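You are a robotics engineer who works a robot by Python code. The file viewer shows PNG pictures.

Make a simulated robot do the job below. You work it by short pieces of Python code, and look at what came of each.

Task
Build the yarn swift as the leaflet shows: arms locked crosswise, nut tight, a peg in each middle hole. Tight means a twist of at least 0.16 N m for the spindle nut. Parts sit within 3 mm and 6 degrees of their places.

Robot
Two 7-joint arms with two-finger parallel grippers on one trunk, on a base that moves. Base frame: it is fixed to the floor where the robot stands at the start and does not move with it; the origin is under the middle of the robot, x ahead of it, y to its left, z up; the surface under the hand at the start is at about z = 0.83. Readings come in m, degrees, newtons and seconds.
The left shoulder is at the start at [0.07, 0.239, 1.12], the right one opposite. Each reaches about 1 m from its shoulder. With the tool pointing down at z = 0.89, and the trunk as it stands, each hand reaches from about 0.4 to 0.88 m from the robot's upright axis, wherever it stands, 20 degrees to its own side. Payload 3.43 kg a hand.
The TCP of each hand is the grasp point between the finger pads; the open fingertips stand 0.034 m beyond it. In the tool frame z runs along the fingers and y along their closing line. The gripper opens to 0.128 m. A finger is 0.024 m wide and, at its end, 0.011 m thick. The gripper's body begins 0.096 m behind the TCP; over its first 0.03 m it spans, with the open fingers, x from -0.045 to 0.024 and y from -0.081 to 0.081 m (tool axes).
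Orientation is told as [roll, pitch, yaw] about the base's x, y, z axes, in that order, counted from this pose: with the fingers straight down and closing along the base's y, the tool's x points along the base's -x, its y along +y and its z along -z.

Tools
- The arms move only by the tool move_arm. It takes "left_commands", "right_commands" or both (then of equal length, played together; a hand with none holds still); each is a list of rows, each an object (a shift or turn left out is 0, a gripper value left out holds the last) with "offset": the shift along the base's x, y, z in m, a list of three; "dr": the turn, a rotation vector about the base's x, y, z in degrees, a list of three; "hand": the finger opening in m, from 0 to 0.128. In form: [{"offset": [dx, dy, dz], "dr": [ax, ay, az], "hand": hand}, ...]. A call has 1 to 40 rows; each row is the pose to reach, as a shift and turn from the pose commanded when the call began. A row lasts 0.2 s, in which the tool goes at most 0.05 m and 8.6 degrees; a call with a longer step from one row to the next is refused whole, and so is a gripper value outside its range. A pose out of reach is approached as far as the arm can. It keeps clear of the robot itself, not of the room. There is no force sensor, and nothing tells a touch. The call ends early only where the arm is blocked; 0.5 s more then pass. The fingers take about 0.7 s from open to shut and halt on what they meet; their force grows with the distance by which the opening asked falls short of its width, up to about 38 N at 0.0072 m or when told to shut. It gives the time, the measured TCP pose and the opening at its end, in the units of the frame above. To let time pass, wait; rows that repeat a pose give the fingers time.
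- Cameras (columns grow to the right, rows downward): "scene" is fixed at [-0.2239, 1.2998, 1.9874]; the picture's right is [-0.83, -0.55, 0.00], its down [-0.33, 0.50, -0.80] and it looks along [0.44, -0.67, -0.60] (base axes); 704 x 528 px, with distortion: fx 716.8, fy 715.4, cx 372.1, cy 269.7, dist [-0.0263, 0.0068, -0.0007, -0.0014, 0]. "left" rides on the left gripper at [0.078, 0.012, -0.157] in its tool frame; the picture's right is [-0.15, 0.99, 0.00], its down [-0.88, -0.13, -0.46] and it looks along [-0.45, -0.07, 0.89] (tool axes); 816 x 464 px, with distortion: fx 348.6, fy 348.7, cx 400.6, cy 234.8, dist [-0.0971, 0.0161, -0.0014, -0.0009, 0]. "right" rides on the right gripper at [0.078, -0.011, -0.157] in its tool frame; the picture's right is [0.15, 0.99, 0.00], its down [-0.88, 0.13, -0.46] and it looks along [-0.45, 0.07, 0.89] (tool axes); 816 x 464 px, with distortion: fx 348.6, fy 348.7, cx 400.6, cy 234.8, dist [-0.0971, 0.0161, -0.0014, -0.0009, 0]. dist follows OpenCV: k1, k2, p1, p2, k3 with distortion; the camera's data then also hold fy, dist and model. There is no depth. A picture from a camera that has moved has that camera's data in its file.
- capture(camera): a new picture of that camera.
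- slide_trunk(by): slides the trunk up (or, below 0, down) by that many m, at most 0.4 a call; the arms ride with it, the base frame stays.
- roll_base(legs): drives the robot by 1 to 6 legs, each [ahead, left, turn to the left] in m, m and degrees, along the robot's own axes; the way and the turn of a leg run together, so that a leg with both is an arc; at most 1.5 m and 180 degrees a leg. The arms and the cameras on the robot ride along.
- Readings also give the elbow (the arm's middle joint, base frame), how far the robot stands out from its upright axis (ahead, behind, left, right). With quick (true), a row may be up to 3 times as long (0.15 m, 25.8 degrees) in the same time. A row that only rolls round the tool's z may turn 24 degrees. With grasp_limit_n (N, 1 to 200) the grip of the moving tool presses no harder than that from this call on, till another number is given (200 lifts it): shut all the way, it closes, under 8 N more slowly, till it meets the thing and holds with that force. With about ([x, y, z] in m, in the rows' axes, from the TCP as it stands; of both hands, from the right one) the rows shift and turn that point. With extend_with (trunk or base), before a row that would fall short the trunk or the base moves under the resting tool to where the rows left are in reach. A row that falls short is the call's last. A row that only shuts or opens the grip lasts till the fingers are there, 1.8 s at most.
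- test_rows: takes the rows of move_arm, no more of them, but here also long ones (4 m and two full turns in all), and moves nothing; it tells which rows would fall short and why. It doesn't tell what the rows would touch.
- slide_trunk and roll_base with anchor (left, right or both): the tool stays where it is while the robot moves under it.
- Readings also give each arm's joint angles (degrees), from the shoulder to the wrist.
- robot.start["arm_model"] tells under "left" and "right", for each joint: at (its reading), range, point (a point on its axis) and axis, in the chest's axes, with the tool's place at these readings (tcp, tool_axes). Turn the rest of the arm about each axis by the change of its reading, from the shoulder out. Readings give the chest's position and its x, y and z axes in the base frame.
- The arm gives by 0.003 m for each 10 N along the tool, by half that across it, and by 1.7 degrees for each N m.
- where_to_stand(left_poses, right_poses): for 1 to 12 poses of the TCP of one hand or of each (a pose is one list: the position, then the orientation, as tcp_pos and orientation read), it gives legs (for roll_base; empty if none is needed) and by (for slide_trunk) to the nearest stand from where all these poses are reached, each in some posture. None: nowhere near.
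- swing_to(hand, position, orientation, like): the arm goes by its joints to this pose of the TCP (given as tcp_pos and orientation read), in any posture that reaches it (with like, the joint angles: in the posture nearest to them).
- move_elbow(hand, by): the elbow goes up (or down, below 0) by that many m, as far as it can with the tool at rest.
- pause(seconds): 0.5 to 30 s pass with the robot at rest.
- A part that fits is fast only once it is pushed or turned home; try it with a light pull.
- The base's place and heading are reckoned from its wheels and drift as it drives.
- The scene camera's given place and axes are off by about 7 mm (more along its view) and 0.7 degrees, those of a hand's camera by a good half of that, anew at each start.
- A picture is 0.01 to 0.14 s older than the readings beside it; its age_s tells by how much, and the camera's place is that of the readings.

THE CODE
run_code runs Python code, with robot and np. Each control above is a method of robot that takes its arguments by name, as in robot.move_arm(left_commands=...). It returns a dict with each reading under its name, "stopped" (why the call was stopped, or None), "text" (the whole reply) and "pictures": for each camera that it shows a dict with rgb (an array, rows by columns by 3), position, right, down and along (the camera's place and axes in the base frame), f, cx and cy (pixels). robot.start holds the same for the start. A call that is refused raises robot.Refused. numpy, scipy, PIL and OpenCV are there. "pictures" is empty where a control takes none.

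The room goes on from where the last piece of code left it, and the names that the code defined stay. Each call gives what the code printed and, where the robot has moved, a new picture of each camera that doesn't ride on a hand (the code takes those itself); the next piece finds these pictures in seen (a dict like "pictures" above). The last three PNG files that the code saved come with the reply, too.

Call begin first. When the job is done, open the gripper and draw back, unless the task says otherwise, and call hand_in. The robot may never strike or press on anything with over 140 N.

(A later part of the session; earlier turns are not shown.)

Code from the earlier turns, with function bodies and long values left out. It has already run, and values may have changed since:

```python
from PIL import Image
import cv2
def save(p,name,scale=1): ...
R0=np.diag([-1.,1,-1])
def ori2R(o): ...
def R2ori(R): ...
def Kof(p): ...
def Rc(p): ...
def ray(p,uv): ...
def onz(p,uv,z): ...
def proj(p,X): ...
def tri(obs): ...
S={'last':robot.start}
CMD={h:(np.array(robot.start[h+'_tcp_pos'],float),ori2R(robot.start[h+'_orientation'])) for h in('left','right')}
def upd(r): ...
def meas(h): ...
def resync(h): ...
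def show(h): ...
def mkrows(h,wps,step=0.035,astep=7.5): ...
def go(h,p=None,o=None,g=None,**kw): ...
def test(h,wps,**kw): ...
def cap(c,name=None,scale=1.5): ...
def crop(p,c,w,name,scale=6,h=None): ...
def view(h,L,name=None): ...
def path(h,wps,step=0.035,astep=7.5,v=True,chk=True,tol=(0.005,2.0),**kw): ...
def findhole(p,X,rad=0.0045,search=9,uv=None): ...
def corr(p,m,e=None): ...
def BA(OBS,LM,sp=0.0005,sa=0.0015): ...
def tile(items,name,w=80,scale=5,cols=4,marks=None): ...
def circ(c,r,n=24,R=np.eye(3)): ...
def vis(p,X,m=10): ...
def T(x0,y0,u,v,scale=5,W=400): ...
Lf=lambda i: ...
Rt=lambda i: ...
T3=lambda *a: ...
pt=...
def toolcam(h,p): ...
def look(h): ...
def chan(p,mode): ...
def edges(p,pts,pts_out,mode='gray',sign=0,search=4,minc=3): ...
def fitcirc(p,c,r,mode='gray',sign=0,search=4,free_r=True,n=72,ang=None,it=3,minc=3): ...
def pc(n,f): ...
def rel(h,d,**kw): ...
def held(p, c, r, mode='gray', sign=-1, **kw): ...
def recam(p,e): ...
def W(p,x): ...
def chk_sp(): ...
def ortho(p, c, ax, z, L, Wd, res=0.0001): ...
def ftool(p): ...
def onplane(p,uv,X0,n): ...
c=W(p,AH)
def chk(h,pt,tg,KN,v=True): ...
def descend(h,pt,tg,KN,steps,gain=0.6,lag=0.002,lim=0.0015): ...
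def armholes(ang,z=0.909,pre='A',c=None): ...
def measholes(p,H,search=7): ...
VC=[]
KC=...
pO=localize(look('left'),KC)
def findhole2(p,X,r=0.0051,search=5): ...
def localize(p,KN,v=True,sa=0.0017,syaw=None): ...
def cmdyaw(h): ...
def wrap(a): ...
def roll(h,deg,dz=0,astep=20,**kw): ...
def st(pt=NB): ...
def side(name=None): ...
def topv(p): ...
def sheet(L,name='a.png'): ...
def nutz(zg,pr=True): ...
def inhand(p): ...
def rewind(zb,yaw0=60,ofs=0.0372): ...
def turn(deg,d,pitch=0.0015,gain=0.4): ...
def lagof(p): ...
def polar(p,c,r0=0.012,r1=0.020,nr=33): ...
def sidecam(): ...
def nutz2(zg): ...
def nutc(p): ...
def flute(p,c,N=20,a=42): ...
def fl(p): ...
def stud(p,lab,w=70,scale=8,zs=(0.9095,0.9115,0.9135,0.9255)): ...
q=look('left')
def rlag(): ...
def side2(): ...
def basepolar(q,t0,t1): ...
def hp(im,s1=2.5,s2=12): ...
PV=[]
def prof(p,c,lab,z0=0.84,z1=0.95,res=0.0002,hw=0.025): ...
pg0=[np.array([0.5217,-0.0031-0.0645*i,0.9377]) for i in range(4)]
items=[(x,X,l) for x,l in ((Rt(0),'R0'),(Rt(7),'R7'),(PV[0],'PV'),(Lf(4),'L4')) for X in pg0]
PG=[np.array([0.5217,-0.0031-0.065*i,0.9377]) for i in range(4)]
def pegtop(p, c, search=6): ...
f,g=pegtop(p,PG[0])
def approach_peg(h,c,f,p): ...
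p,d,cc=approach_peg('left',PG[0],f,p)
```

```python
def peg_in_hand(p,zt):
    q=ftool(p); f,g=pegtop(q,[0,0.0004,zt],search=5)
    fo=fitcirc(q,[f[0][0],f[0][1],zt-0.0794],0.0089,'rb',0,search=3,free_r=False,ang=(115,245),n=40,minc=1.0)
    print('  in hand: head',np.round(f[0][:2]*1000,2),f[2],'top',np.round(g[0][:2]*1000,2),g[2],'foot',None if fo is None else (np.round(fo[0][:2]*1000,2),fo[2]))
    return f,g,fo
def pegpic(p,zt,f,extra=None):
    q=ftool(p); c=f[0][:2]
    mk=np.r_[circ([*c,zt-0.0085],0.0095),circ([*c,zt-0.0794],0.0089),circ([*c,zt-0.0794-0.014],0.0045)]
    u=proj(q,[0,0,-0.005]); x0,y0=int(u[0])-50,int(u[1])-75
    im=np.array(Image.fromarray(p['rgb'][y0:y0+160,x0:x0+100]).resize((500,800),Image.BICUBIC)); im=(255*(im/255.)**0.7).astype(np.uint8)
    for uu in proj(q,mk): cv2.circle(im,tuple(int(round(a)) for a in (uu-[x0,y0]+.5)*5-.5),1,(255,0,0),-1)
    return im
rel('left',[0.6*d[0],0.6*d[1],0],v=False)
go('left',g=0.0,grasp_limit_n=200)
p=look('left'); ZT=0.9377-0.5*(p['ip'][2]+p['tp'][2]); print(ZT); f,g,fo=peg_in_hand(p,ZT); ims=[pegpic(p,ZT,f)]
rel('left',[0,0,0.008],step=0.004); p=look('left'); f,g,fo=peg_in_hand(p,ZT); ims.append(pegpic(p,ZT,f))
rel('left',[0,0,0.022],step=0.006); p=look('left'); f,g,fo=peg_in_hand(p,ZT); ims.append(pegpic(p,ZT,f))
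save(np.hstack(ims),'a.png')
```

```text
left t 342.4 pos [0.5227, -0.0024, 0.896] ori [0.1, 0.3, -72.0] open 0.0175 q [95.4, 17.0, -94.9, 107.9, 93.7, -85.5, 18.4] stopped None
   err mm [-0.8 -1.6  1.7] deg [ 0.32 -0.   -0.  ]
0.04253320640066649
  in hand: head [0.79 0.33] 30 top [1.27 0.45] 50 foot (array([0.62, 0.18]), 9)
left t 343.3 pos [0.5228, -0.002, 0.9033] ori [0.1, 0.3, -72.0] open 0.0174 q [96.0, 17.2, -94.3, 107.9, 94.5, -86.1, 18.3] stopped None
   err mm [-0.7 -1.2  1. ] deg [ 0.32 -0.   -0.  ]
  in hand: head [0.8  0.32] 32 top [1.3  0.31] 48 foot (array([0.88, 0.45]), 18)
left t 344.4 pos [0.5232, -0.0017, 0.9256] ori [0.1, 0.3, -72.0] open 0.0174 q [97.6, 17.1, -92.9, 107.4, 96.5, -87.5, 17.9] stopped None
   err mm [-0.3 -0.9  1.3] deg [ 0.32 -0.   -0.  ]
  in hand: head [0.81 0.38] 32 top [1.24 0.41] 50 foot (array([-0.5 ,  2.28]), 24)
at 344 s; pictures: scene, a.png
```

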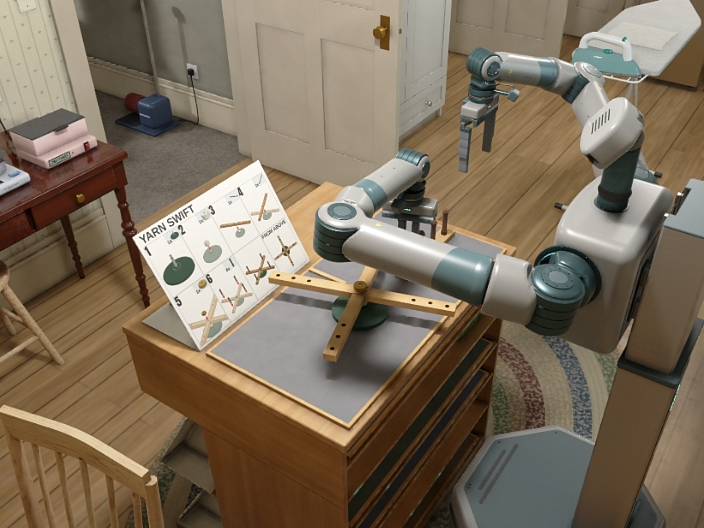

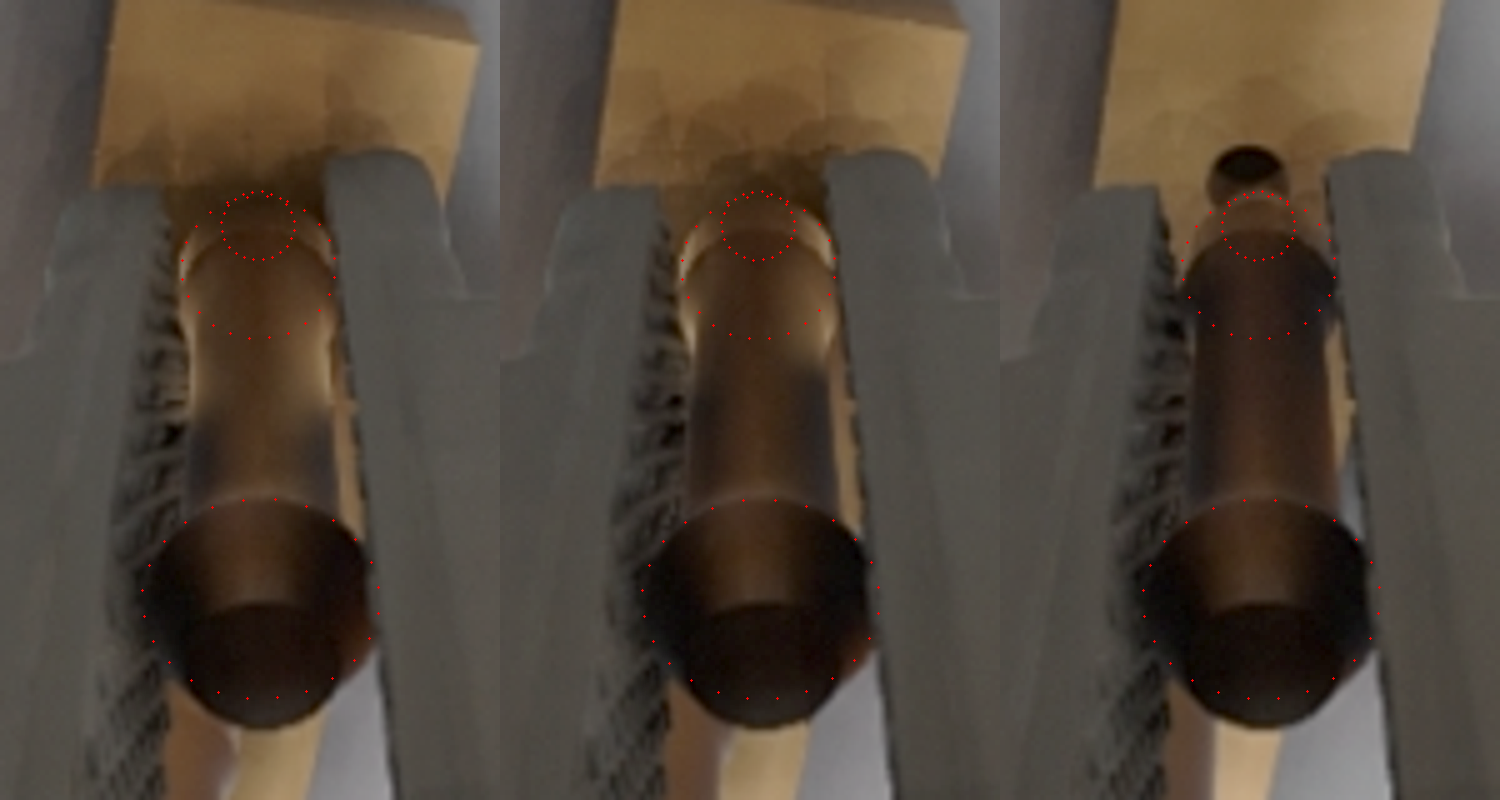

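```python
rel('left',[0,0,0.12],step=0.03)
test('right',[([0.50,-0.20,1.05],[0,-40,72])])
go('right',[0.50,-0.20,1.05],[0,-40,72],tol=(0.006,2))
q=look('right'); p=look('left'); save(np.ascontiguousarray(q['rgb'][::-1,::-1]),'b.png',1.5)
c=W(p,[0.001,0.0004,ZT-0.0794]); print(c)
save(prof(q,c,'tenon',z0=c[2]-0.03,z1=c[2]+0.05,res=0.0001),'a.png')
```

```text
left t 345.7 pos [0.523, -0.0021, 1.0441] ori [0.0, 0.3, -72.0] open 0.0174 q [106.7, 16.7, -86.0, 102.8, 107.4, -95.1, 15.4] stopped None
   err mm [-0.5 -1.3 -0.2] deg [0.29 0.09 0.  ]
right hand would fall short: row 11 (row 11: joint 6, 7 at its end (1 is at the shoulder); short by 0.011 m and 8.0 degrees; another posture of the arm reaches the last pose; with extend_with the robot looks for a place from which the rows are in reach)
Traceback (most recent call last):
  File "code62", line 4, in <module>
    go('right',[0.50,-0.20,1.05],[0,-40,72],tol=(0.006,2))
    ~~^^^^^^^^^^^^^^^^^^^^^^^^^^^^^^^^^^^^^^^^^^^^^^^^^^^^
  File "code3", line 35, in go
    def go(h,p=None,o=None,g=None,**kw): return path(h,[(p,o,g)],**kw)
                                                ~~~~^^^^^^^^^^^^^^^^^^
  File "code8", line 6, in path
    if 'every row is in reach' not in t: raise RuntimeError(t)
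                                         ^^^^^^^^^^^^^^^^^^^^^
RuntimeError: right hand would fall short: row 11 (row 11: joint 6, 7 at its end (1 is at the shoulder); short by 0.011 m and 8.0 degrees; another posture of the arm reaches the last pose; with extend_with the robot looks for a place from which the rows are in reach)
at 346 s; pictures: scene
```

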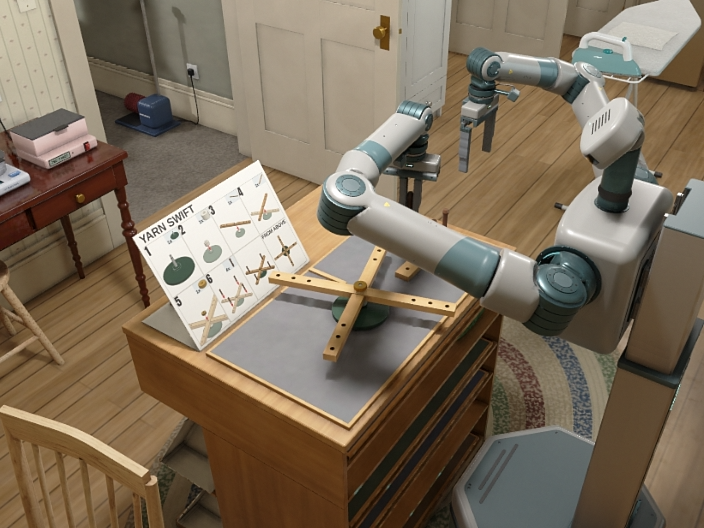

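```python
go('right',[0.50,-0.17,1.06],[0,-35,40],tol=(0.006,2))
q=look('right'); p=look('left'); save(np.ascontiguousarray(q['rgb'][::-1,::-1]),'b.png',1.5)
c=W(p,[0.001,0.0004,ZT-0.0794]); print(c)
save(prof(q,c,'tenon',z0=c[2]-0.03,z1=c[2]+0.05,res=0.0001),'a.png')
```

```text
right t 348.4 pos [0.4971, -0.1702, 1.0586] ori [0.0, -34.9, 39.8] open 0.1276 q [99.2, 56.4, -73.9, 138.1, -93.2, 76.6, -134.9] stopped None
   err mm [-2.9 -0.2 -1.4] deg [-0.06  0.08 -0.2 ]
[ 0.5229 -0.0019  1.0068]
at 348 s; pictures: scene, b.png, a.png
```

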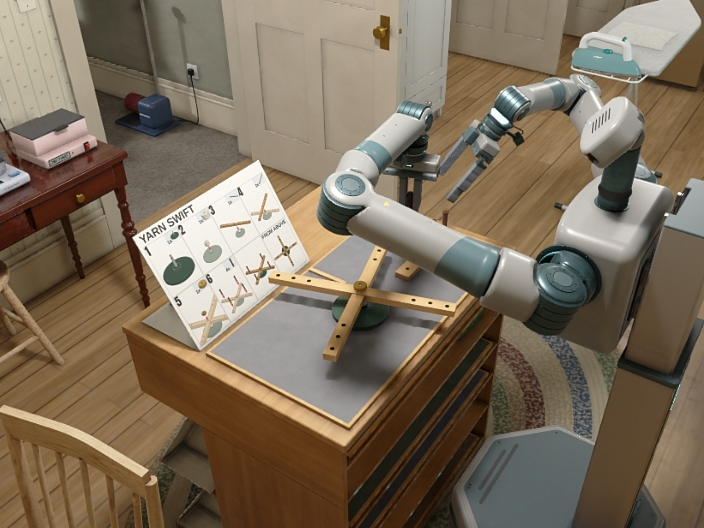

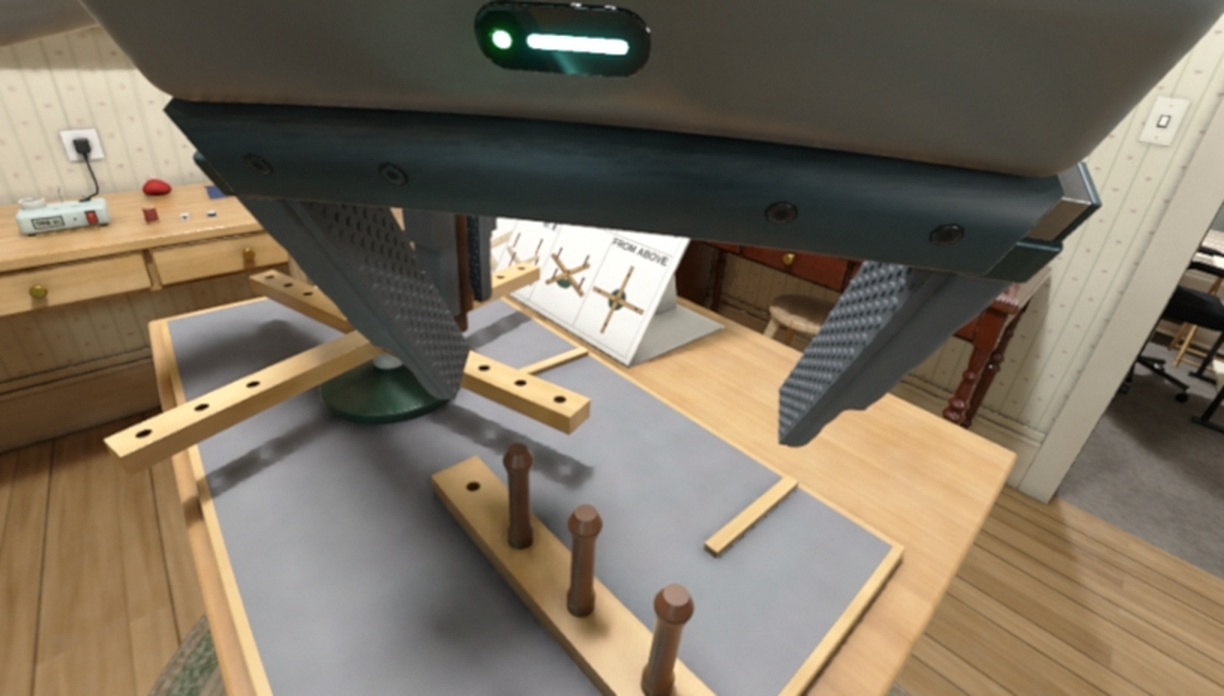

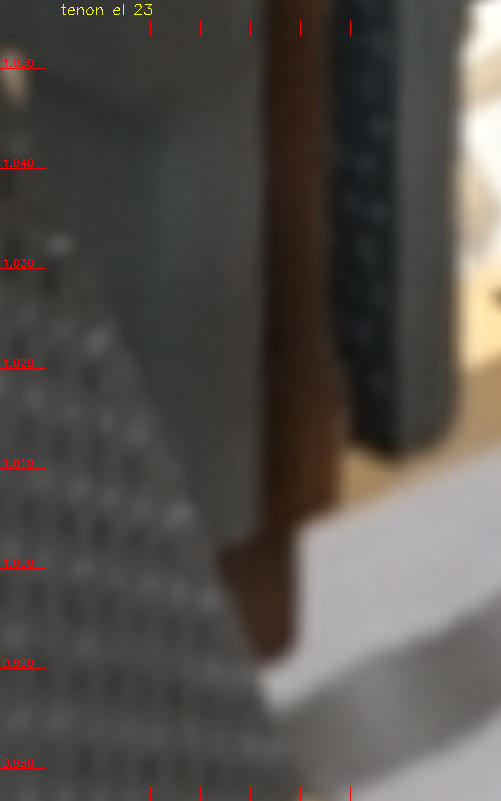

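```python
go('right',[0.50,-0.22,1.08],[0,0,0],v=False)
TIP=np.array([0.0010,0.0004,ZT-0.0794-0.0145])
def holeloc(p,KC,names,v=True):
    # measure the given holes in the picture's own frame; the spacing gives the height
    z=KC[names[0]][2]; ob={}
    for n in names:
        if not vis(p,KC[n],9): continue
        c=findhole2(p,KC[n],search=7)
        if c is not None: ob[n]=proj(p,c)
    if len(ob)<2: return None
    ns=list(ob); K=np.array([KC[n][:2] for n in ns])
    for k in range(3):
        X=onz(p,[ob[n] for n in ns],z)[:,:2]
        a=(X-X.mean(0))@[1,1j]; b=(K-K.mean(0))@[1,1j]; s=(a*np.conj(b)).sum()/(abs(b)**2).sum()
        z=p['position'][2]-(p['position'][2]-z)/abs(s)
    out={}
    for n in KC:
        w=((KC[n][:2]-K.mean(0))@[1,1j])*s/abs(s); out[n]=np.r_[X.mean(0)+[w.real,w.imag],z]
    if v: print('   holes',ns,'z %.4f rot %.2f'%(z,np.degrees(np.angle(s))),'res',np.round(np.abs(a-b*s).max()*1000,2))
    return out
def pegerr(h,TIP,name,nb,K=None,v=True):
    p=look(h); H=holeloc(p,K or KC,nb,v)
    if H is None: print('holes not found'); return p,None,None
    t=W(p,TIP); d=H[name]-t; R=p['iR']
    print('   tip over hole %.1f mm; err mm'%(-d[2]*1000),np.round(d[:2]*1000,2),'tool xy',np.round((d@R@R0)[:2]*1000,2),'ori',np.round(R2ori(R),2),'cmdz %.4f'%CMD[h][0][2],'open',S['last'][h+'_opening'])
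    return p,d,H
R=ori2R([0,0,-72]); t=KC['B1']+[0,0,0.035]-R@R0@TIP
go('left',np.r_[t[:2],1.045],R); go('left',t,step=0.02)
p,d,H=pegerr('left',TIP,'B1',['B0','B1','B2']); save(p,'a.png',1.5)
```

```text
left t 352.8 pos [0.6985, 0.2444, 1.0433] ori [0.0, 0.3, -72.1] open 0.0174 q [102.8, 33.7, -87.7, 77.0, 98.1, -101.5, -27.8] stopped None
   err mm [-1.6  0.6 -1.7] deg [ 0.29  0.09 -0.1 ]
left t 354.1 pos [0.6977, 0.2436, 0.9953] ori [0.1, -0.1, -72.0] open 0.0174 q [99.5, 35.0, -89.3, 79.7, 96.4, -97.1, -26.8] stopped None
   err mm [-2.4 -0.2 -0.5] deg [-0.06 -0.13  0.  ]
   holes ['B0', 'B1', 'B2'] z 0.9104 rot -0.40 res 0.15
   tip over hole 34.0 mm; err mm [0.18 1.04] tool xy [-1.    0.45] ori [  0.07  -0.11 -71.99] cmdz 0.9958 open 0.0174
at 354 s; pictures: scene, a.png
```

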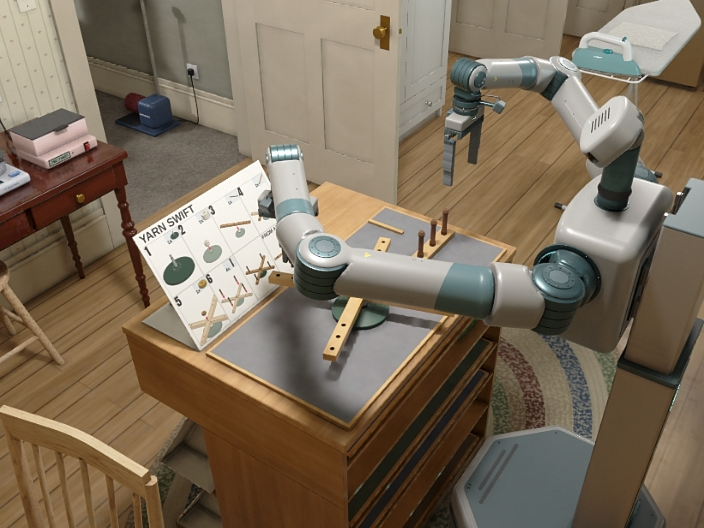

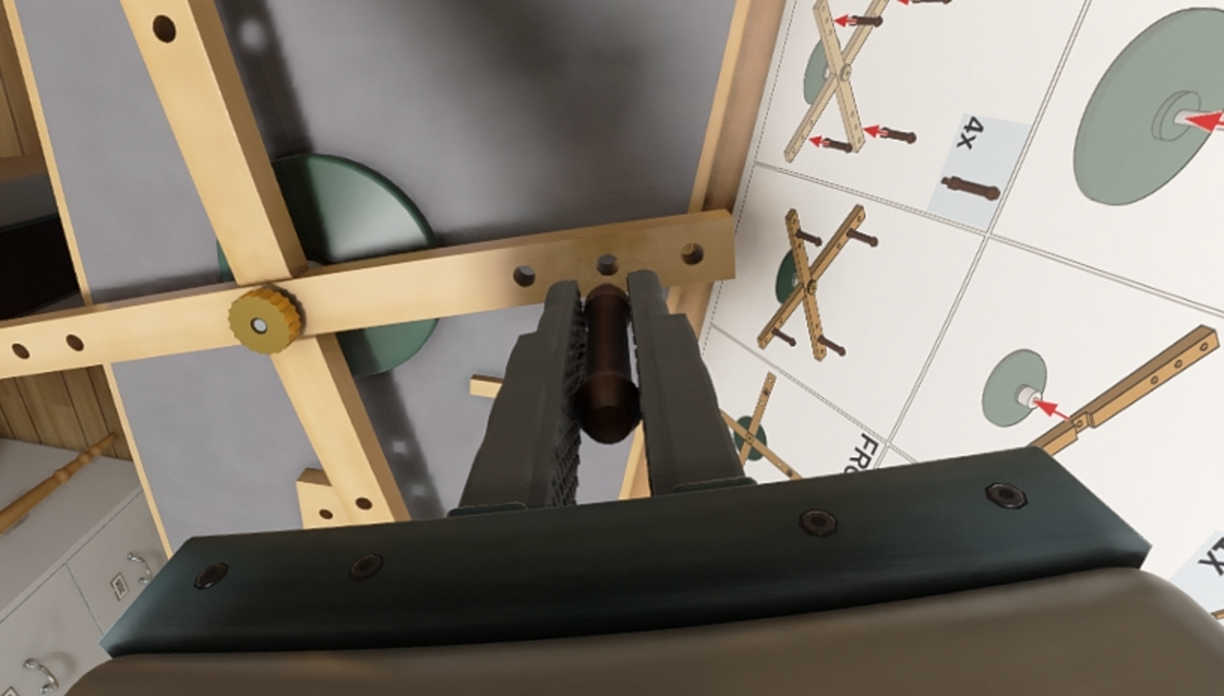

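```python
def hover(h,TIP,name,nb,d,K=None):
    rel(h,[0.8*d[0],0.8*d[1],d[2]+0.010],step=0.012,v=False); p,d,H=pegerr(h,TIP,name,nb,K)
    rel(h,[0.7*d[0],0.7*d[1],d[2]+0.004],step=0.004,v=False); p,d,H=pegerr(h,TIP,name,nb,K)
    for k in range(5):
        if np.linalg.norm(d[:2])<0.0004: break
        rel(h,[0.55*d[0],0.55*d[1],0.5*(d[2]+0.002)],v=False); p,d,H=pegerr(h,TIP,name,nb,K)
    return p,d,H
p,d,H=hover('left',TIP,'B1',['B0','B2'],d)
f,g,fo=peg_in_hand(p,ZT)
tile([(p,W(p,TIP),'')],'a.png',w=200,scale=5,cols=1,marks=np.vstack([circ(H[n],0.0051) for n in ('B0','B1','B2')]+[circ(W(p,TIP+[0,0,0.0145]),0.0089)]))
```

```text
holes ['B0', 'B2'] z 0.9096 rot -0.31 res 0.0
   tip over hole 10.0 mm; err mm [-1.32  0.43] tool xy [-0.82 -1.13] ori [  0.03   0.02 -72.03] cmdz 0.9717 open 0.0174
   holes ['B0', 'B2'] z 0.9097 rot -0.32 res 0.0
   tip over hole 4.3 mm; err mm [-0.64  0.2 ] tool xy [-0.4  -0.56] ori [  0.12  -0.06 -72.05] cmdz 0.9658 open 0.0174
   holes ['B0', 'B2'] z 0.9101 rot -0.26 res 0.0
   tip over hole 3.0 mm; err mm [0.65 0.23] tool xy [-0.03  0.68] ori [  0.14  -0.17 -71.99] cmdz 0.9646 open 0.0174
   holes ['B0', 'B2'] z 0.9102 rot -0.26 res 0.0
   tip over hole 3.0 mm; err mm [0.76 0.32] tool xy [-0.08  0.82] ori [  0.12  -0.18 -71.99] cmdz 0.9641 open 0.0174
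   holes ['B0', 'B2'] z 0.9084 rot -0.23 res 0.0
   tip over hole 3.3 mm; err mm [-0.19  0.24] tool xy [-0.29 -0.11] ori [  0.02  -0.   -71.97] cmdz 0.9636 open 0.0174
  in hand: head [-0.28 -0.13] 32 top [1.21 0.29] 53 foot (array([-1.9 ,  2.66]), 23)
at 358 s; pictures: scene, a.png
```

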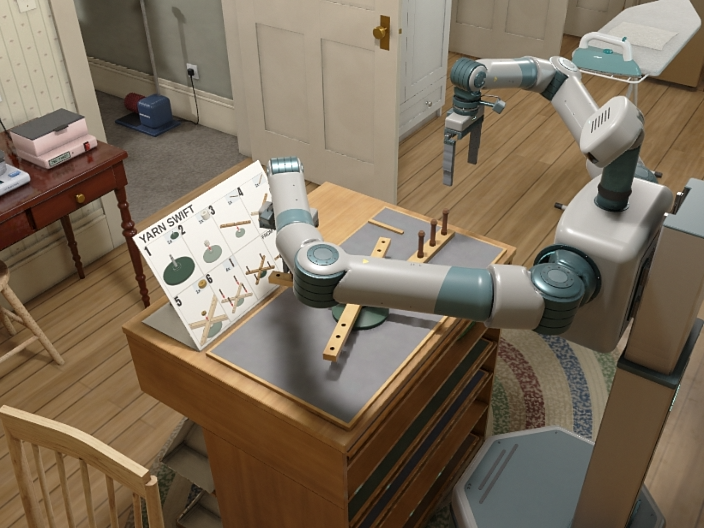

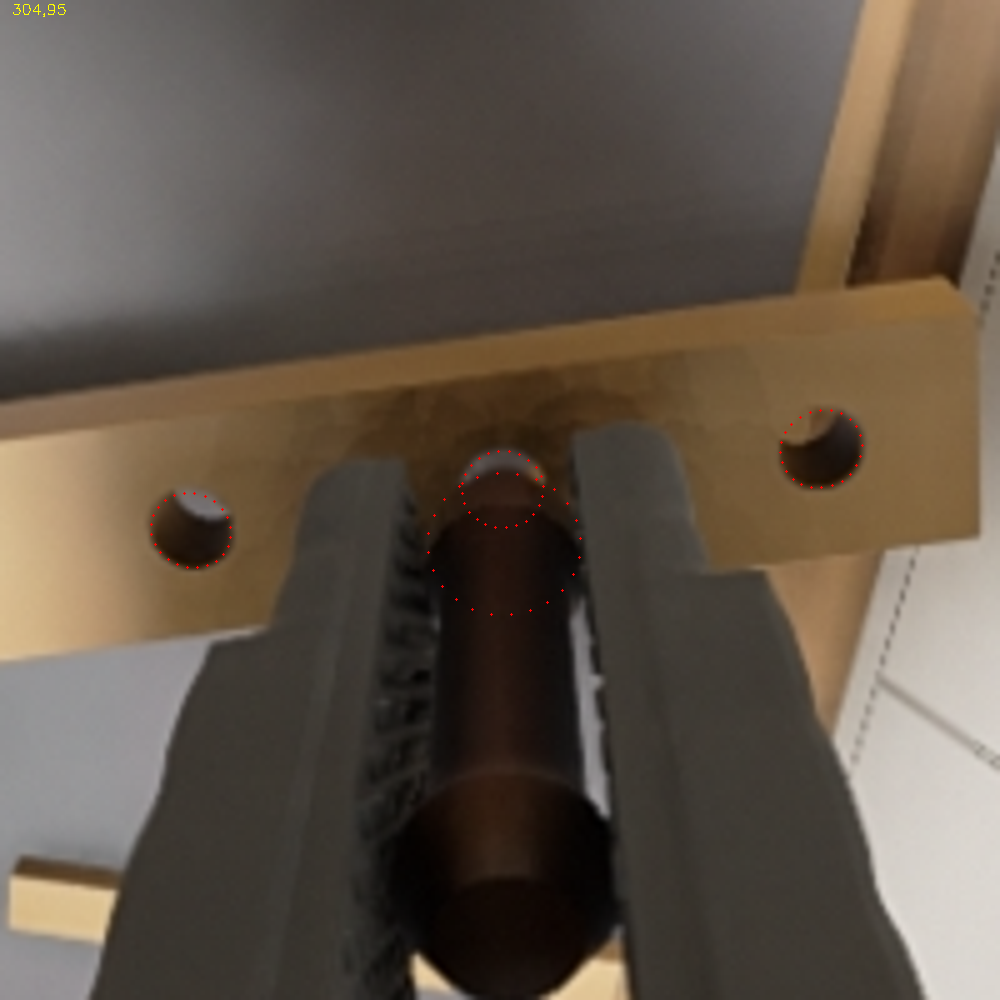

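```python
def insert(h,TIP,name,nb,d,steps,K=None,gain=0.4):
    ims=[]
    for dz in steps:
        rel(h,[gain*d[0],gain*d[1],-dz],step=0.002,v=False); p,d2,H=pegerr(h,TIP,name,nb,K)
        ims.append(p)
        if d2 is None: break
        d=d2
        if H[name][2]<0.9068 or np.linalg.norm(d[:2])>0.0013: print('check'); break
    return p,d,H,ims
def strip(ps_,name='a.png'):
    out=[]
    for p in ps_:
        u=proj(ftool(p),[0,0,-0.04]); x0,y0=int(u[0])-105,int(u[1])-45
        out.append(np.array(Image.fromarray(p['rgb'][y0:y0+70,x0:x0+210]).resize((840,280),Image.BICUBIC)))
    while len(out)%2: out.append(out[0]*0)
    save(np.vstack([np.hstack(out[i:i+2]) for i in range(0,len(out),2)]),name)
p0=p
p,d,H,ims=insert('left',TIP,'B1',['B0','B2'],d,[0.003,0.002,0.002,0.002,0.002])
strip([p0]+ims)
```

```text
holes ['B0', 'B2'] z 0.9099 rot -0.20 res 0.0
   tip over hole 0.5 mm; err mm [-0.87 -0.4 ] tool xy [ 0.11 -0.95] ori [  0.09  -0.03 -71.96] cmdz 0.9606 open 0.0174
   holes ['B0', 'B2'] z 0.9105 rot -0.48 res 0.0
   tip over hole -1.9 mm; err mm [0.01 0.34] tool xy [-0.32  0.12] ori [  0.05  -0.1  -72.05] cmdz 0.9586 open 0.0174
   holes ['B0', 'B2'] z 0.9096 rot -0.54 res 0.0
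   tip over hole -2.8 mm; err mm [ 0.39 -0.19] tool xy [0.31 0.32] ori [  0.1   -0.16 -72.05] cmdz 0.9566 open 0.0174
   holes ['B0', 'B2'] z 0.9107 rot -0.43 res 0.0
   tip over hole -5.1 mm; err mm [0.16 0.38] tool xy [-0.3   0.27] ori [  0.09  -0.08 -71.95] cmdz 0.9546 open 0.0174
   holes ['B0', 'B2'] z 0.9104 rot -0.61 res 0.0
   tip over hole -7.0 mm; err mm [0.17 0.27] tool xy [-0.18  0.26] ori [  0.11  -0.22 -72.07] cmdz 0.9526 open 0.0174
at 361 s; pictures: scene, a.png
```

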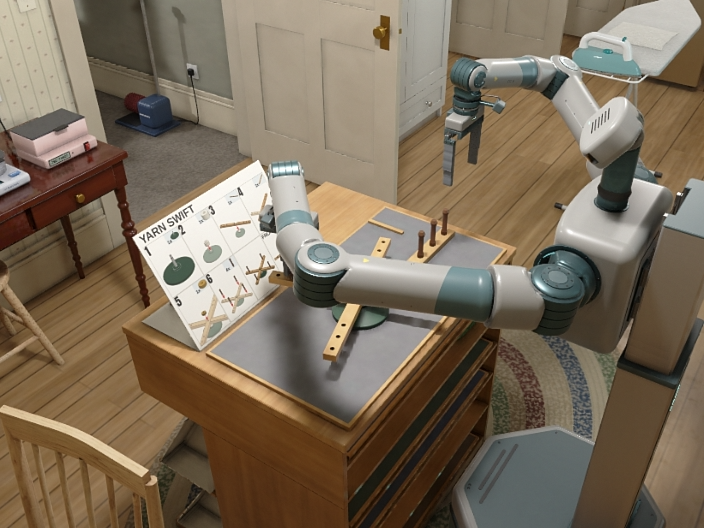

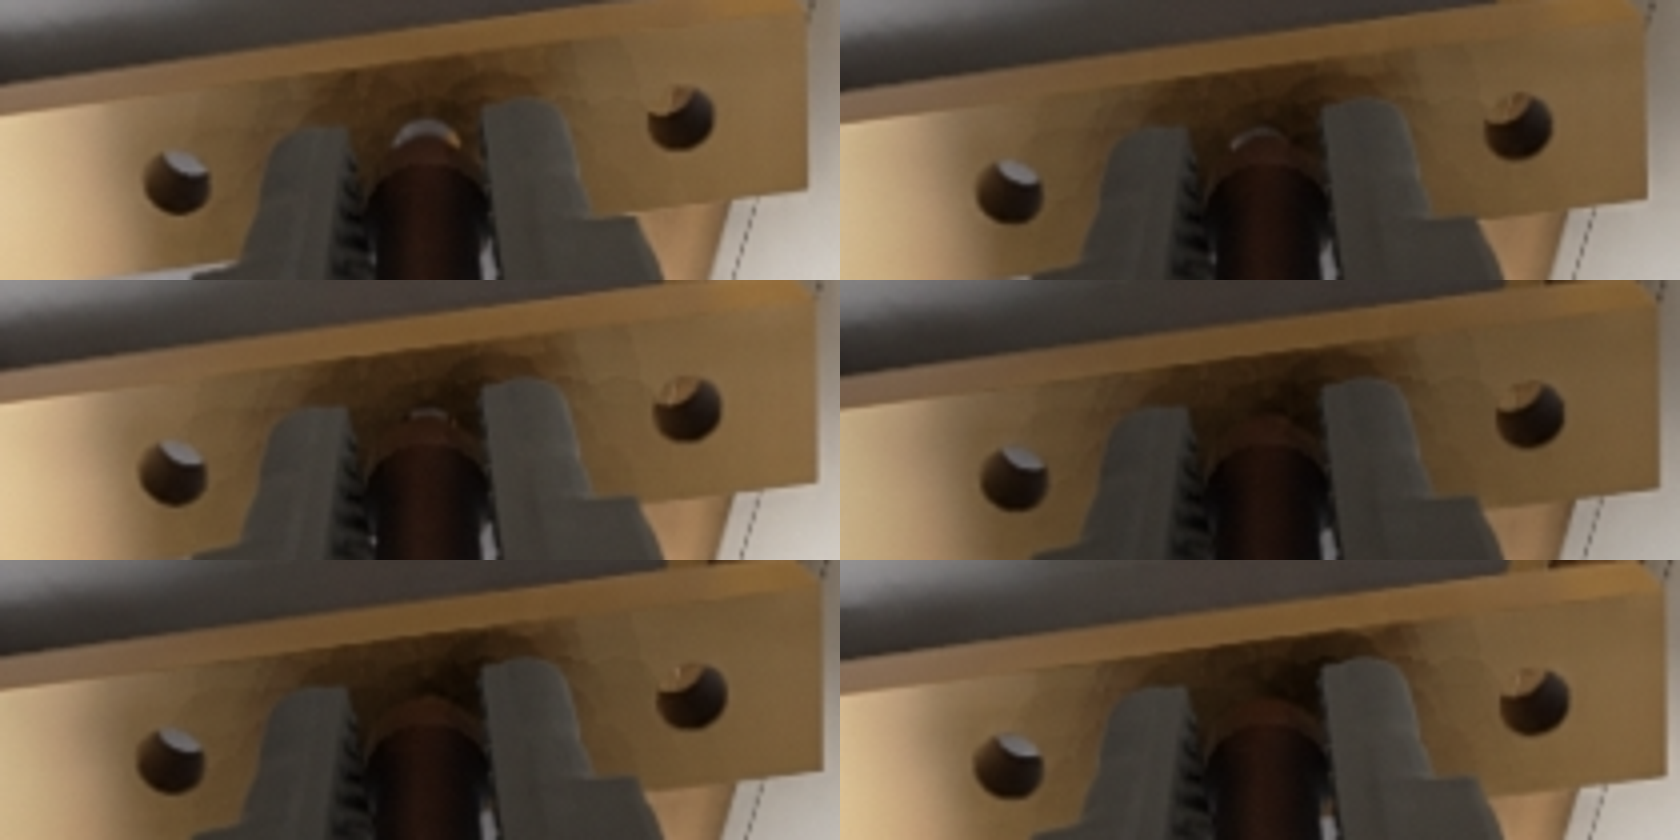

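```python
p,d,H,ims=insert('left',TIP,'B1',['B0','B2'],d,[0.002,0.002,0.0015,0.0015,0.001])
f,g,fo=peg_in_hand(p,ZT); show('left')
strip(ims)
```

```text
holes ['B0', 'B2'] z 0.9107 rot -0.38 res 0.0
   tip over hole -9.0 mm; err mm [-0.32 -0.51] tool xy [ 0.39 -0.46] ori [ -0.01  -0.04 -71.99] cmdz 0.9506 open 0.0174
   holes ['B0', 'B2'] z 0.9088 rot -0.25 res 0.0
   tip over hole -11.6 mm; err mm [-0.21 -0.44] tool xy [ 0.35 -0.33] ori [ -0.     0.04 -71.96] cmdz 0.9486 open 0.0174
   holes ['B0', 'B2'] z 0.9092 rot -0.36 res 0.0
   tip over hole -12.7 mm; err mm [-0.35  0.07] tool xy [-0.17 -0.31] ori [  0.01  -0.03 -72.07] cmdz 0.9471 open 0.0174
   holes ['B0', 'B2'] z 0.9101 rot -0.38 res 0.0
   tip over hole -14.1 mm; err mm [-0.19 -0.01] tool xy [-0.05 -0.17] ori [  0.07  -0.03 -72.05] cmdz 0.9456 open 0.0174
   holes ['B0', 'B2'] z 0.9100 rot -0.37 res 0.0
   tip over hole -15.4 mm; err mm [ 0.08 -0.12] tool xy [0.14 0.07] ori [  0.09  -0.01 -71.98] cmdz 0.9446 open 0.0174
  in hand: head [-0.46 -0.25] 30 top [1.27 0.16] 49 foot (array([1.25, 0.52]), 34)
left t 364.0 pos [0.6983, 0.2459, 0.9461] ori [0.1, -0.1, -72.0] open 0.0174 q [96.9, 35.7, -92.1, 81.3, 95.0, -92.4, -26.4] stopped None
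at 364 s; pictures: scene, a.png
```

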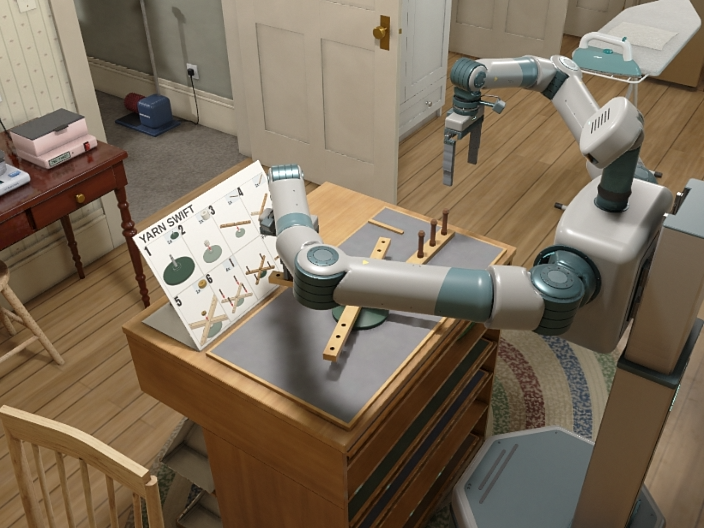

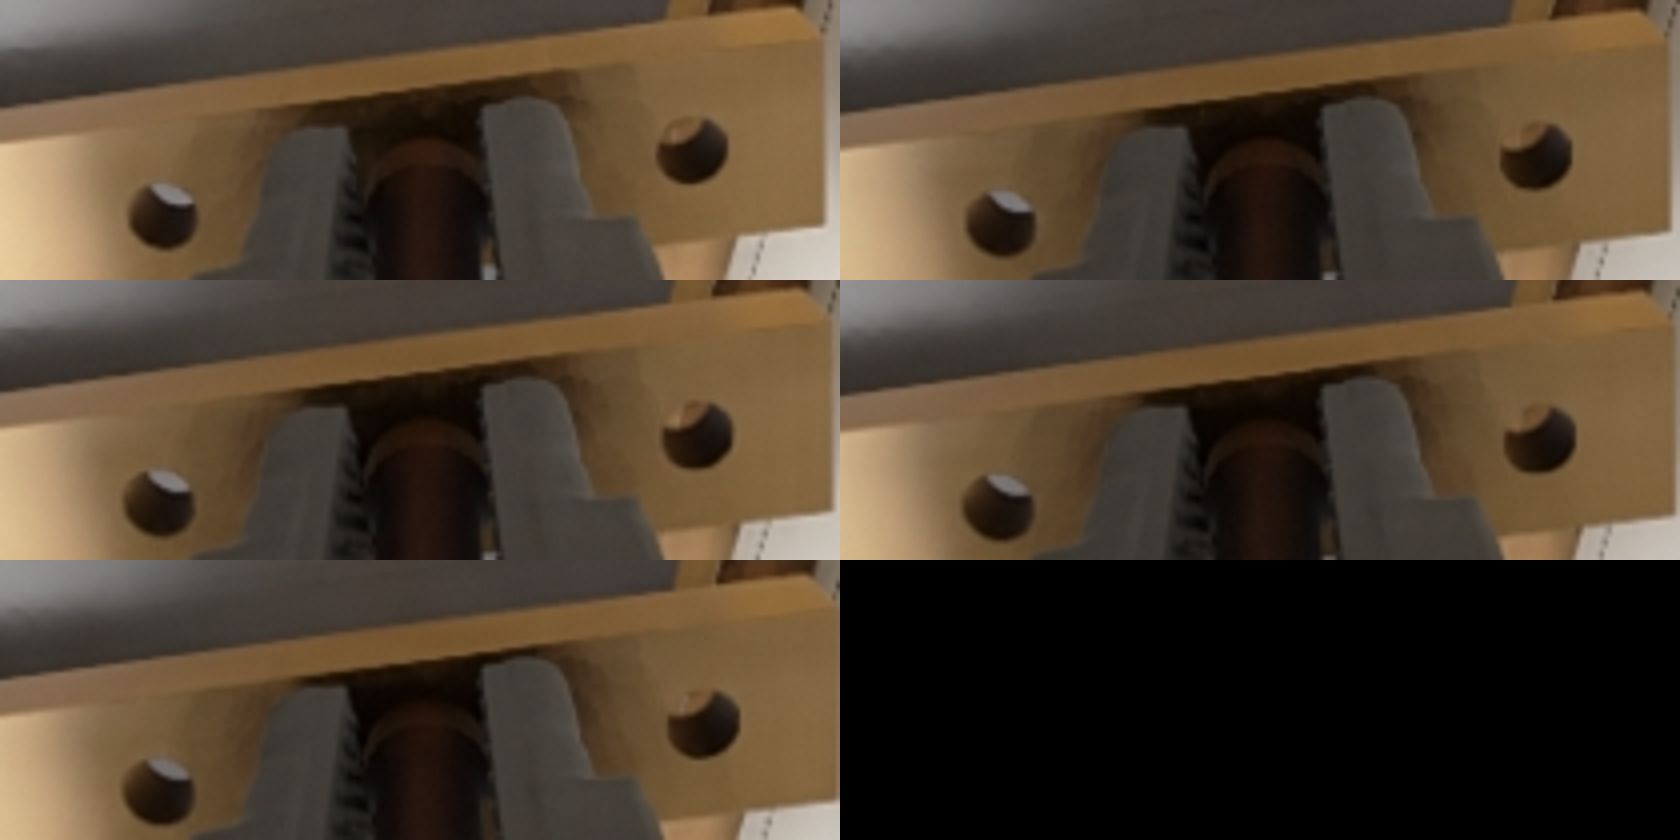

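```python
s0=cap('scene')
p,d,H,ims=insert('left',TIP,'B1',['B0','B2'],d,[0.001,0.001])
s1=cap('scene'); show('left')
f,g,fo=peg_in_hand(p,ZT)
df=np.abs(s1['rgb'].astype(int)-s0['rgb'].astype(int)).sum(2)
save(np.clip(df[200:400,240:500]*4,0,255).astype(np.uint8),'b.png',4)
strip(ims)
```

```text
holes ['B0', 'B2'] z 0.9085 rot -0.20 res 0.0
   tip over hole -15.2 mm; err mm [0.08 0.11] tool xy [-0.07  0.11] ori [  0.02  -0.03 -72.  ] cmdz 0.9436 open 0.0174
   holes ['B0', 'B2'] z 0.9080 rot -0.02 res 0.0
   tip over hole -15.1 mm; err mm [0.14 0.25] tool xy [-0.19  0.24] ori [  0.11  -0.   -72.01] cmdz 0.9426 open 0.0174
left t 364.8 pos [0.6982, 0.2442, 0.9431] ori [0.1, -0.1, -72.0] open 0.0174 q [96.7, 35.7, -92.1, 81.3, 94.9, -92.2, -26.3] stopped None
  in hand: head [-0.39 -0.25] 29 top [1.29 0.18] 49 foot (array([1.41, 0.4 ]), 32)
at 365 s; pictures: scene, b.png, a.png
```

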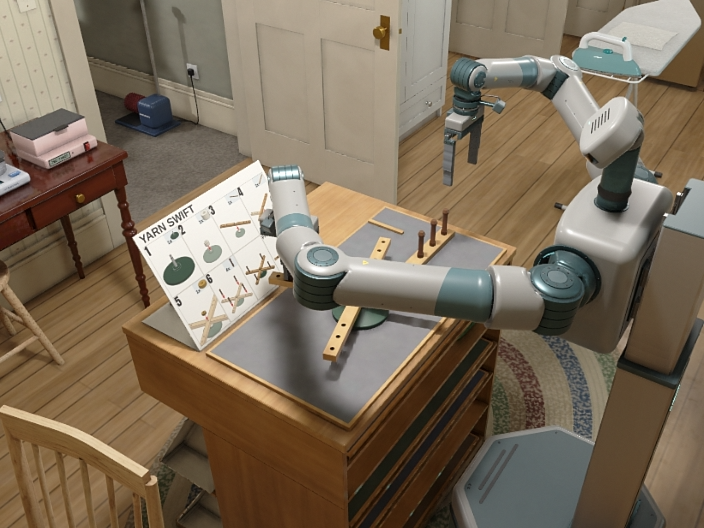

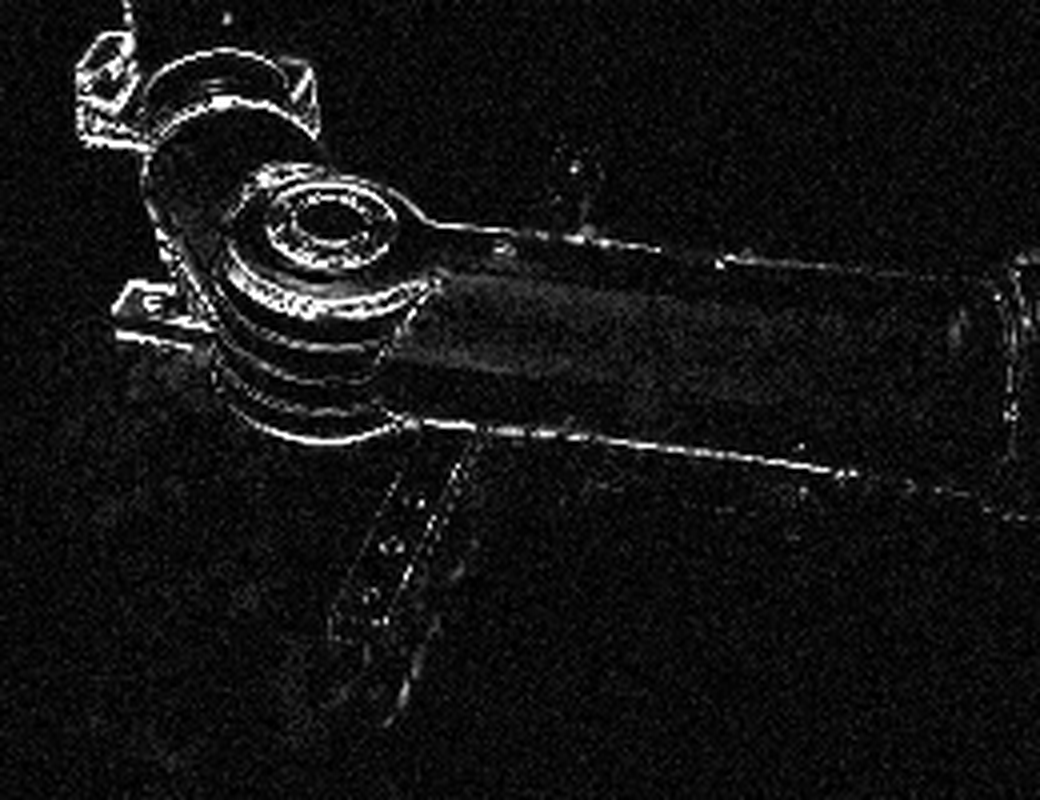

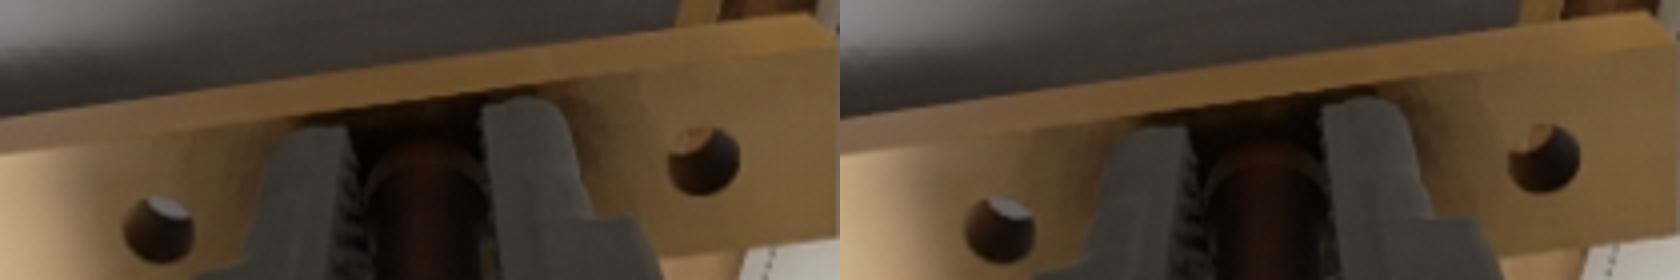

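```python
def release(h):
    go(h,g=0.024,v=False); go(h,g=0.044,v=False)
    rel(h,[0,0,0.115],step=0.02,v=False)
rel('left',[0,0,0.0018],v=False)
release('left')
p=look('left'); save(p,'a.png',1.5); H=holeloc(p,KC,['B0','B2','B4','B5'])
go('right',[0.50,-0.32,1.08],[0,0,0],v=False)
go('left',[PG[1][0],PG[1][1],1.06],[0,0,-72],0.044,v=False)
go('left',[PG[1][0]+0.0012,PG[1][1]+0.002,0.985],step=0.025)
p=look('left'); f,g=pegtop(p,PG[1]+[0.001,0.002,0]); pc('head',f); pc('top',g)
p,d,cc=approach_peg('left',PG[1],f,p)
tile([(p,PG[1]-[0,0,0.04],'')],'b.png',w=200,scale=4,cols=1,marks=np.r_[circ(cc-[0,0,0.0085],0.0095),circ(cc,0.0058),circ(np.r_[cc[:2],0.8583],0.009)])
```

```text
holes ['B0', 'B2', 'B4', 'B5'] z 0.9096 rot -0.30 res 0.08
left t 374.0 pos [0.5219, -0.0694, 0.9871] ori [0.0, 0.0, -72.0] open 0.0445 q [102.6, 8.6, -89.5, 99.1, 102.4, -90.3, 18.6] stopped None
   err mm [-1.  -3.3  2.1] deg [0. 0. 0.]
head ('c', array([ 0.5218, -0.0673,  0.9292]), 'r 9.50', 'n', 55, 'med 0.08')
top ('c', array([ 0.5218, -0.0676,  0.9377]), 'r 5.80', 'n', 54, 'med 0.21')
z 0.9389/0.9401 head off [-1.25 -0.76] 56 top off [-1.26 -0.91] 63 foot off (array([-1.33, -0.65]), 24) [ -0.01  -0.06 -72.07]
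z 0.9042/0.9039 head off [ 0.85 -1.07] 56 top off [ 0.92 -1.3 ] 67 foot off (array([ 0.7 , -1.08]), 26) [ -0.01   0.08 -71.9 ]
z 0.8956/0.8967 head off [-0.28 -0.22] 56 top off [-0.13 -0.55] 67 foot off (array([-0.41,  0.  ]), 19) [ -0.06   0.09 -72.05]
at 377 s; pictures: scene, a.png, b.png
```

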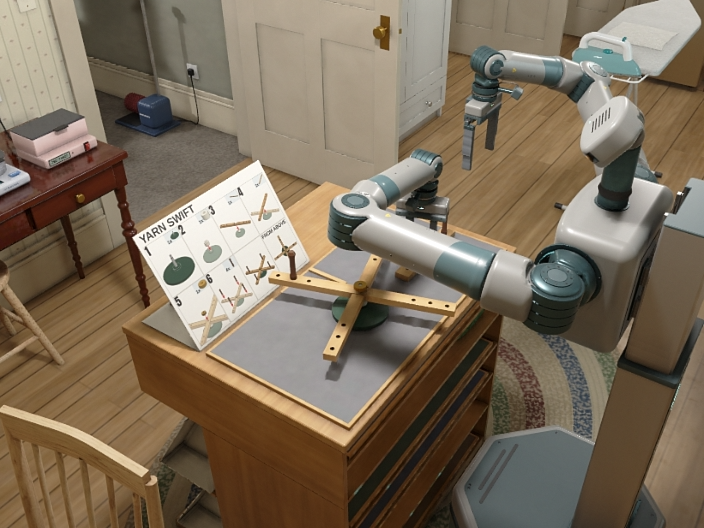

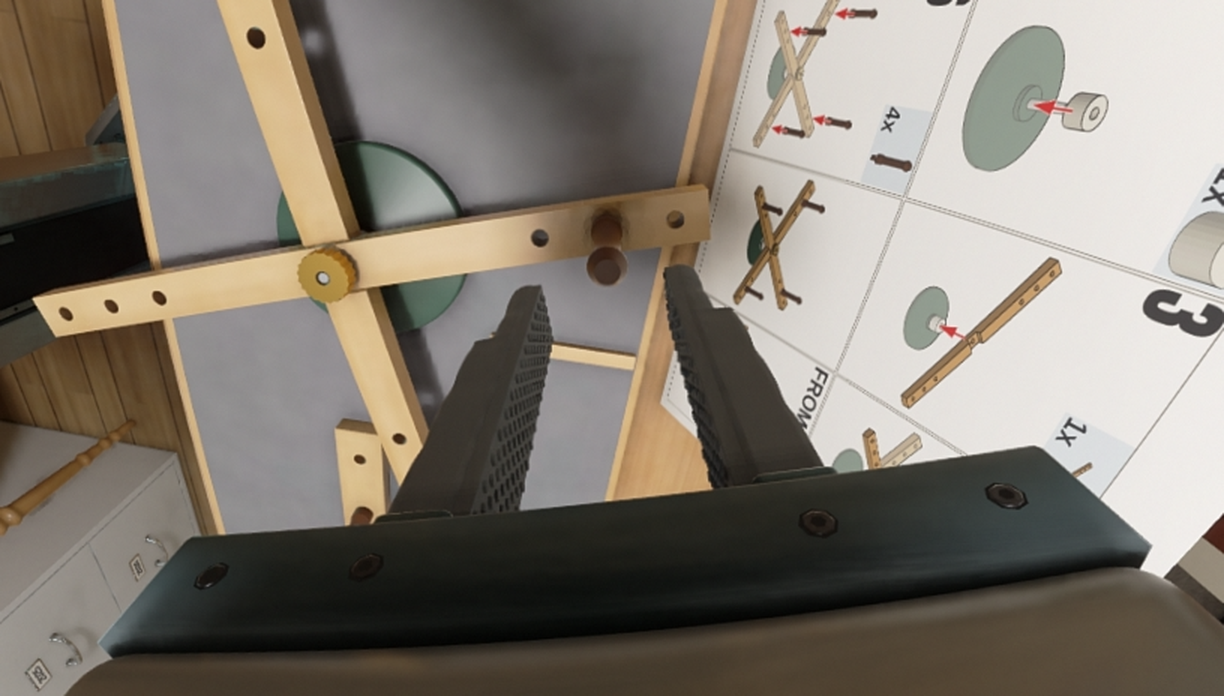

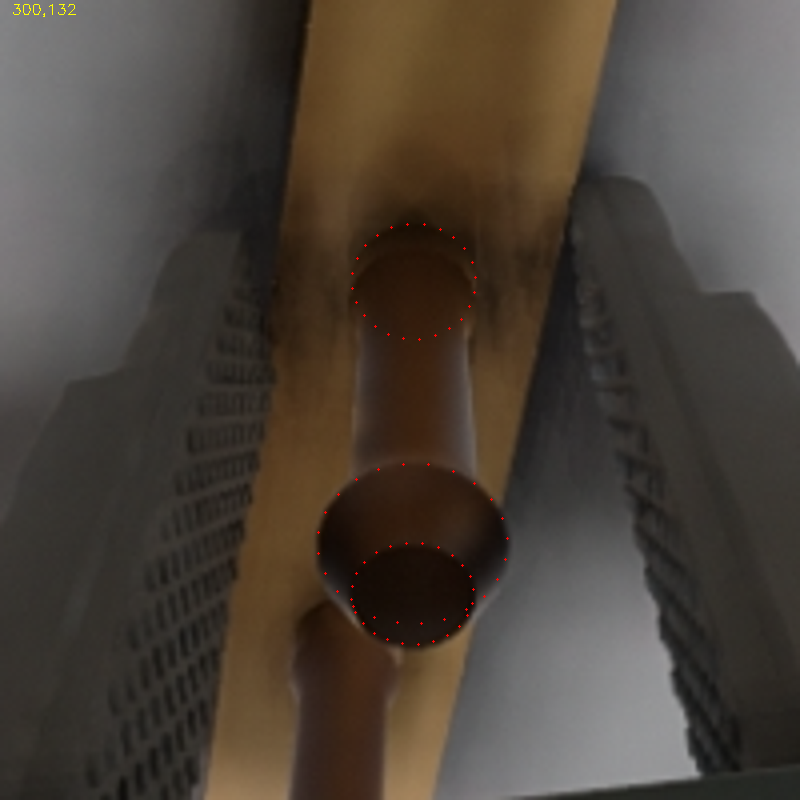

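```python
def grab(h):
    go(h,g=0.0,grasp_limit_n=200,v=False)
    p=look(h); zt=0.9377-0.5*(p['ip'][2]+p['tp'][2]); print(zt,S['last'][h+'_opening']); f,g,fo=peg_in_hand(p,zt); ims=[pegpic(p,zt,f)]
    rel(h,[0,0,0.008],step=0.004,v=False); p=look(h); f,g,fo=peg_in_hand(p,zt); ims.append(pegpic(p,zt,f))
    rel(h,[0,0,0.022],step=0.006,v=False); p=look(h); f,g,fo=peg_in_hand(p,zt); ims.append(pegpic(p,zt,f))
    save(np.hstack(ims),'a.png'); return zt,f,g
ZT,f,g=grab('left')
rel('left',[0,0,0.13],step=0.03,v=False)
TIP=np.array([g[0][0]-0.0002,0.0003,ZT-0.0794-0.015])
R=ori2R([0,0,18]); t=KC['A5']+[0,0,0.035]-R@R0@TIP
go('left',np.r_[t[:2],1.055],R); go('left',t,step=0.02)
p,d,H=pegerr('left',TIP,'A5',['A4','A5','A6']); save(p,'b.png',1.5)
```

```text
0.041437213176294785 0.0175
  in hand: head [0.26 0.42] 34 top [0.77 0.43] 55 foot (array([-0.34,  0.42]), 15)
  in hand: head [0.28 0.3 ] 36 top [0.8  0.38] 53 foot (array([-0.32,  0.48]), 21)
  in hand: head [0.28 0.35] 32 top [0.75 0.3 ] 53 foot (array([-1.26,  1.62]), 24)
left t 385.0 pos [0.4852, 0.3516, 1.0536] ori [0.0, 0.0, 18.1] open 0.0174 q [116.0, 63.1, -94.8, 117.8, 108.9, -100.7, 74.0] stopped None
   err mm [-1.2 -1.2 -1.4] deg [0.  0.  0.1]
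left t 386.2 pos [0.4861, 0.3537, 0.9977] ori [0.0, 0.0, 18.1] open 0.0174 q [111.3, 64.6, -97.8, 120.9, 103.5, -95.1, 74.4] stopped None
   err mm [-0.3  0.9  0.5] deg [0.  0.  0.1]
   holes ['A4', 'A5', 'A6'] z 0.9090 rot -0.41 res 0.07
   tip over hole 34.7 mm; err mm [-1.05  1.64] tool xy [-0.44  1.87] ori [ 0.03  0.08 18.17] cmdz 0.9972 open 0.0174
at 386 s; pictures: scene, a.png, b.png
```

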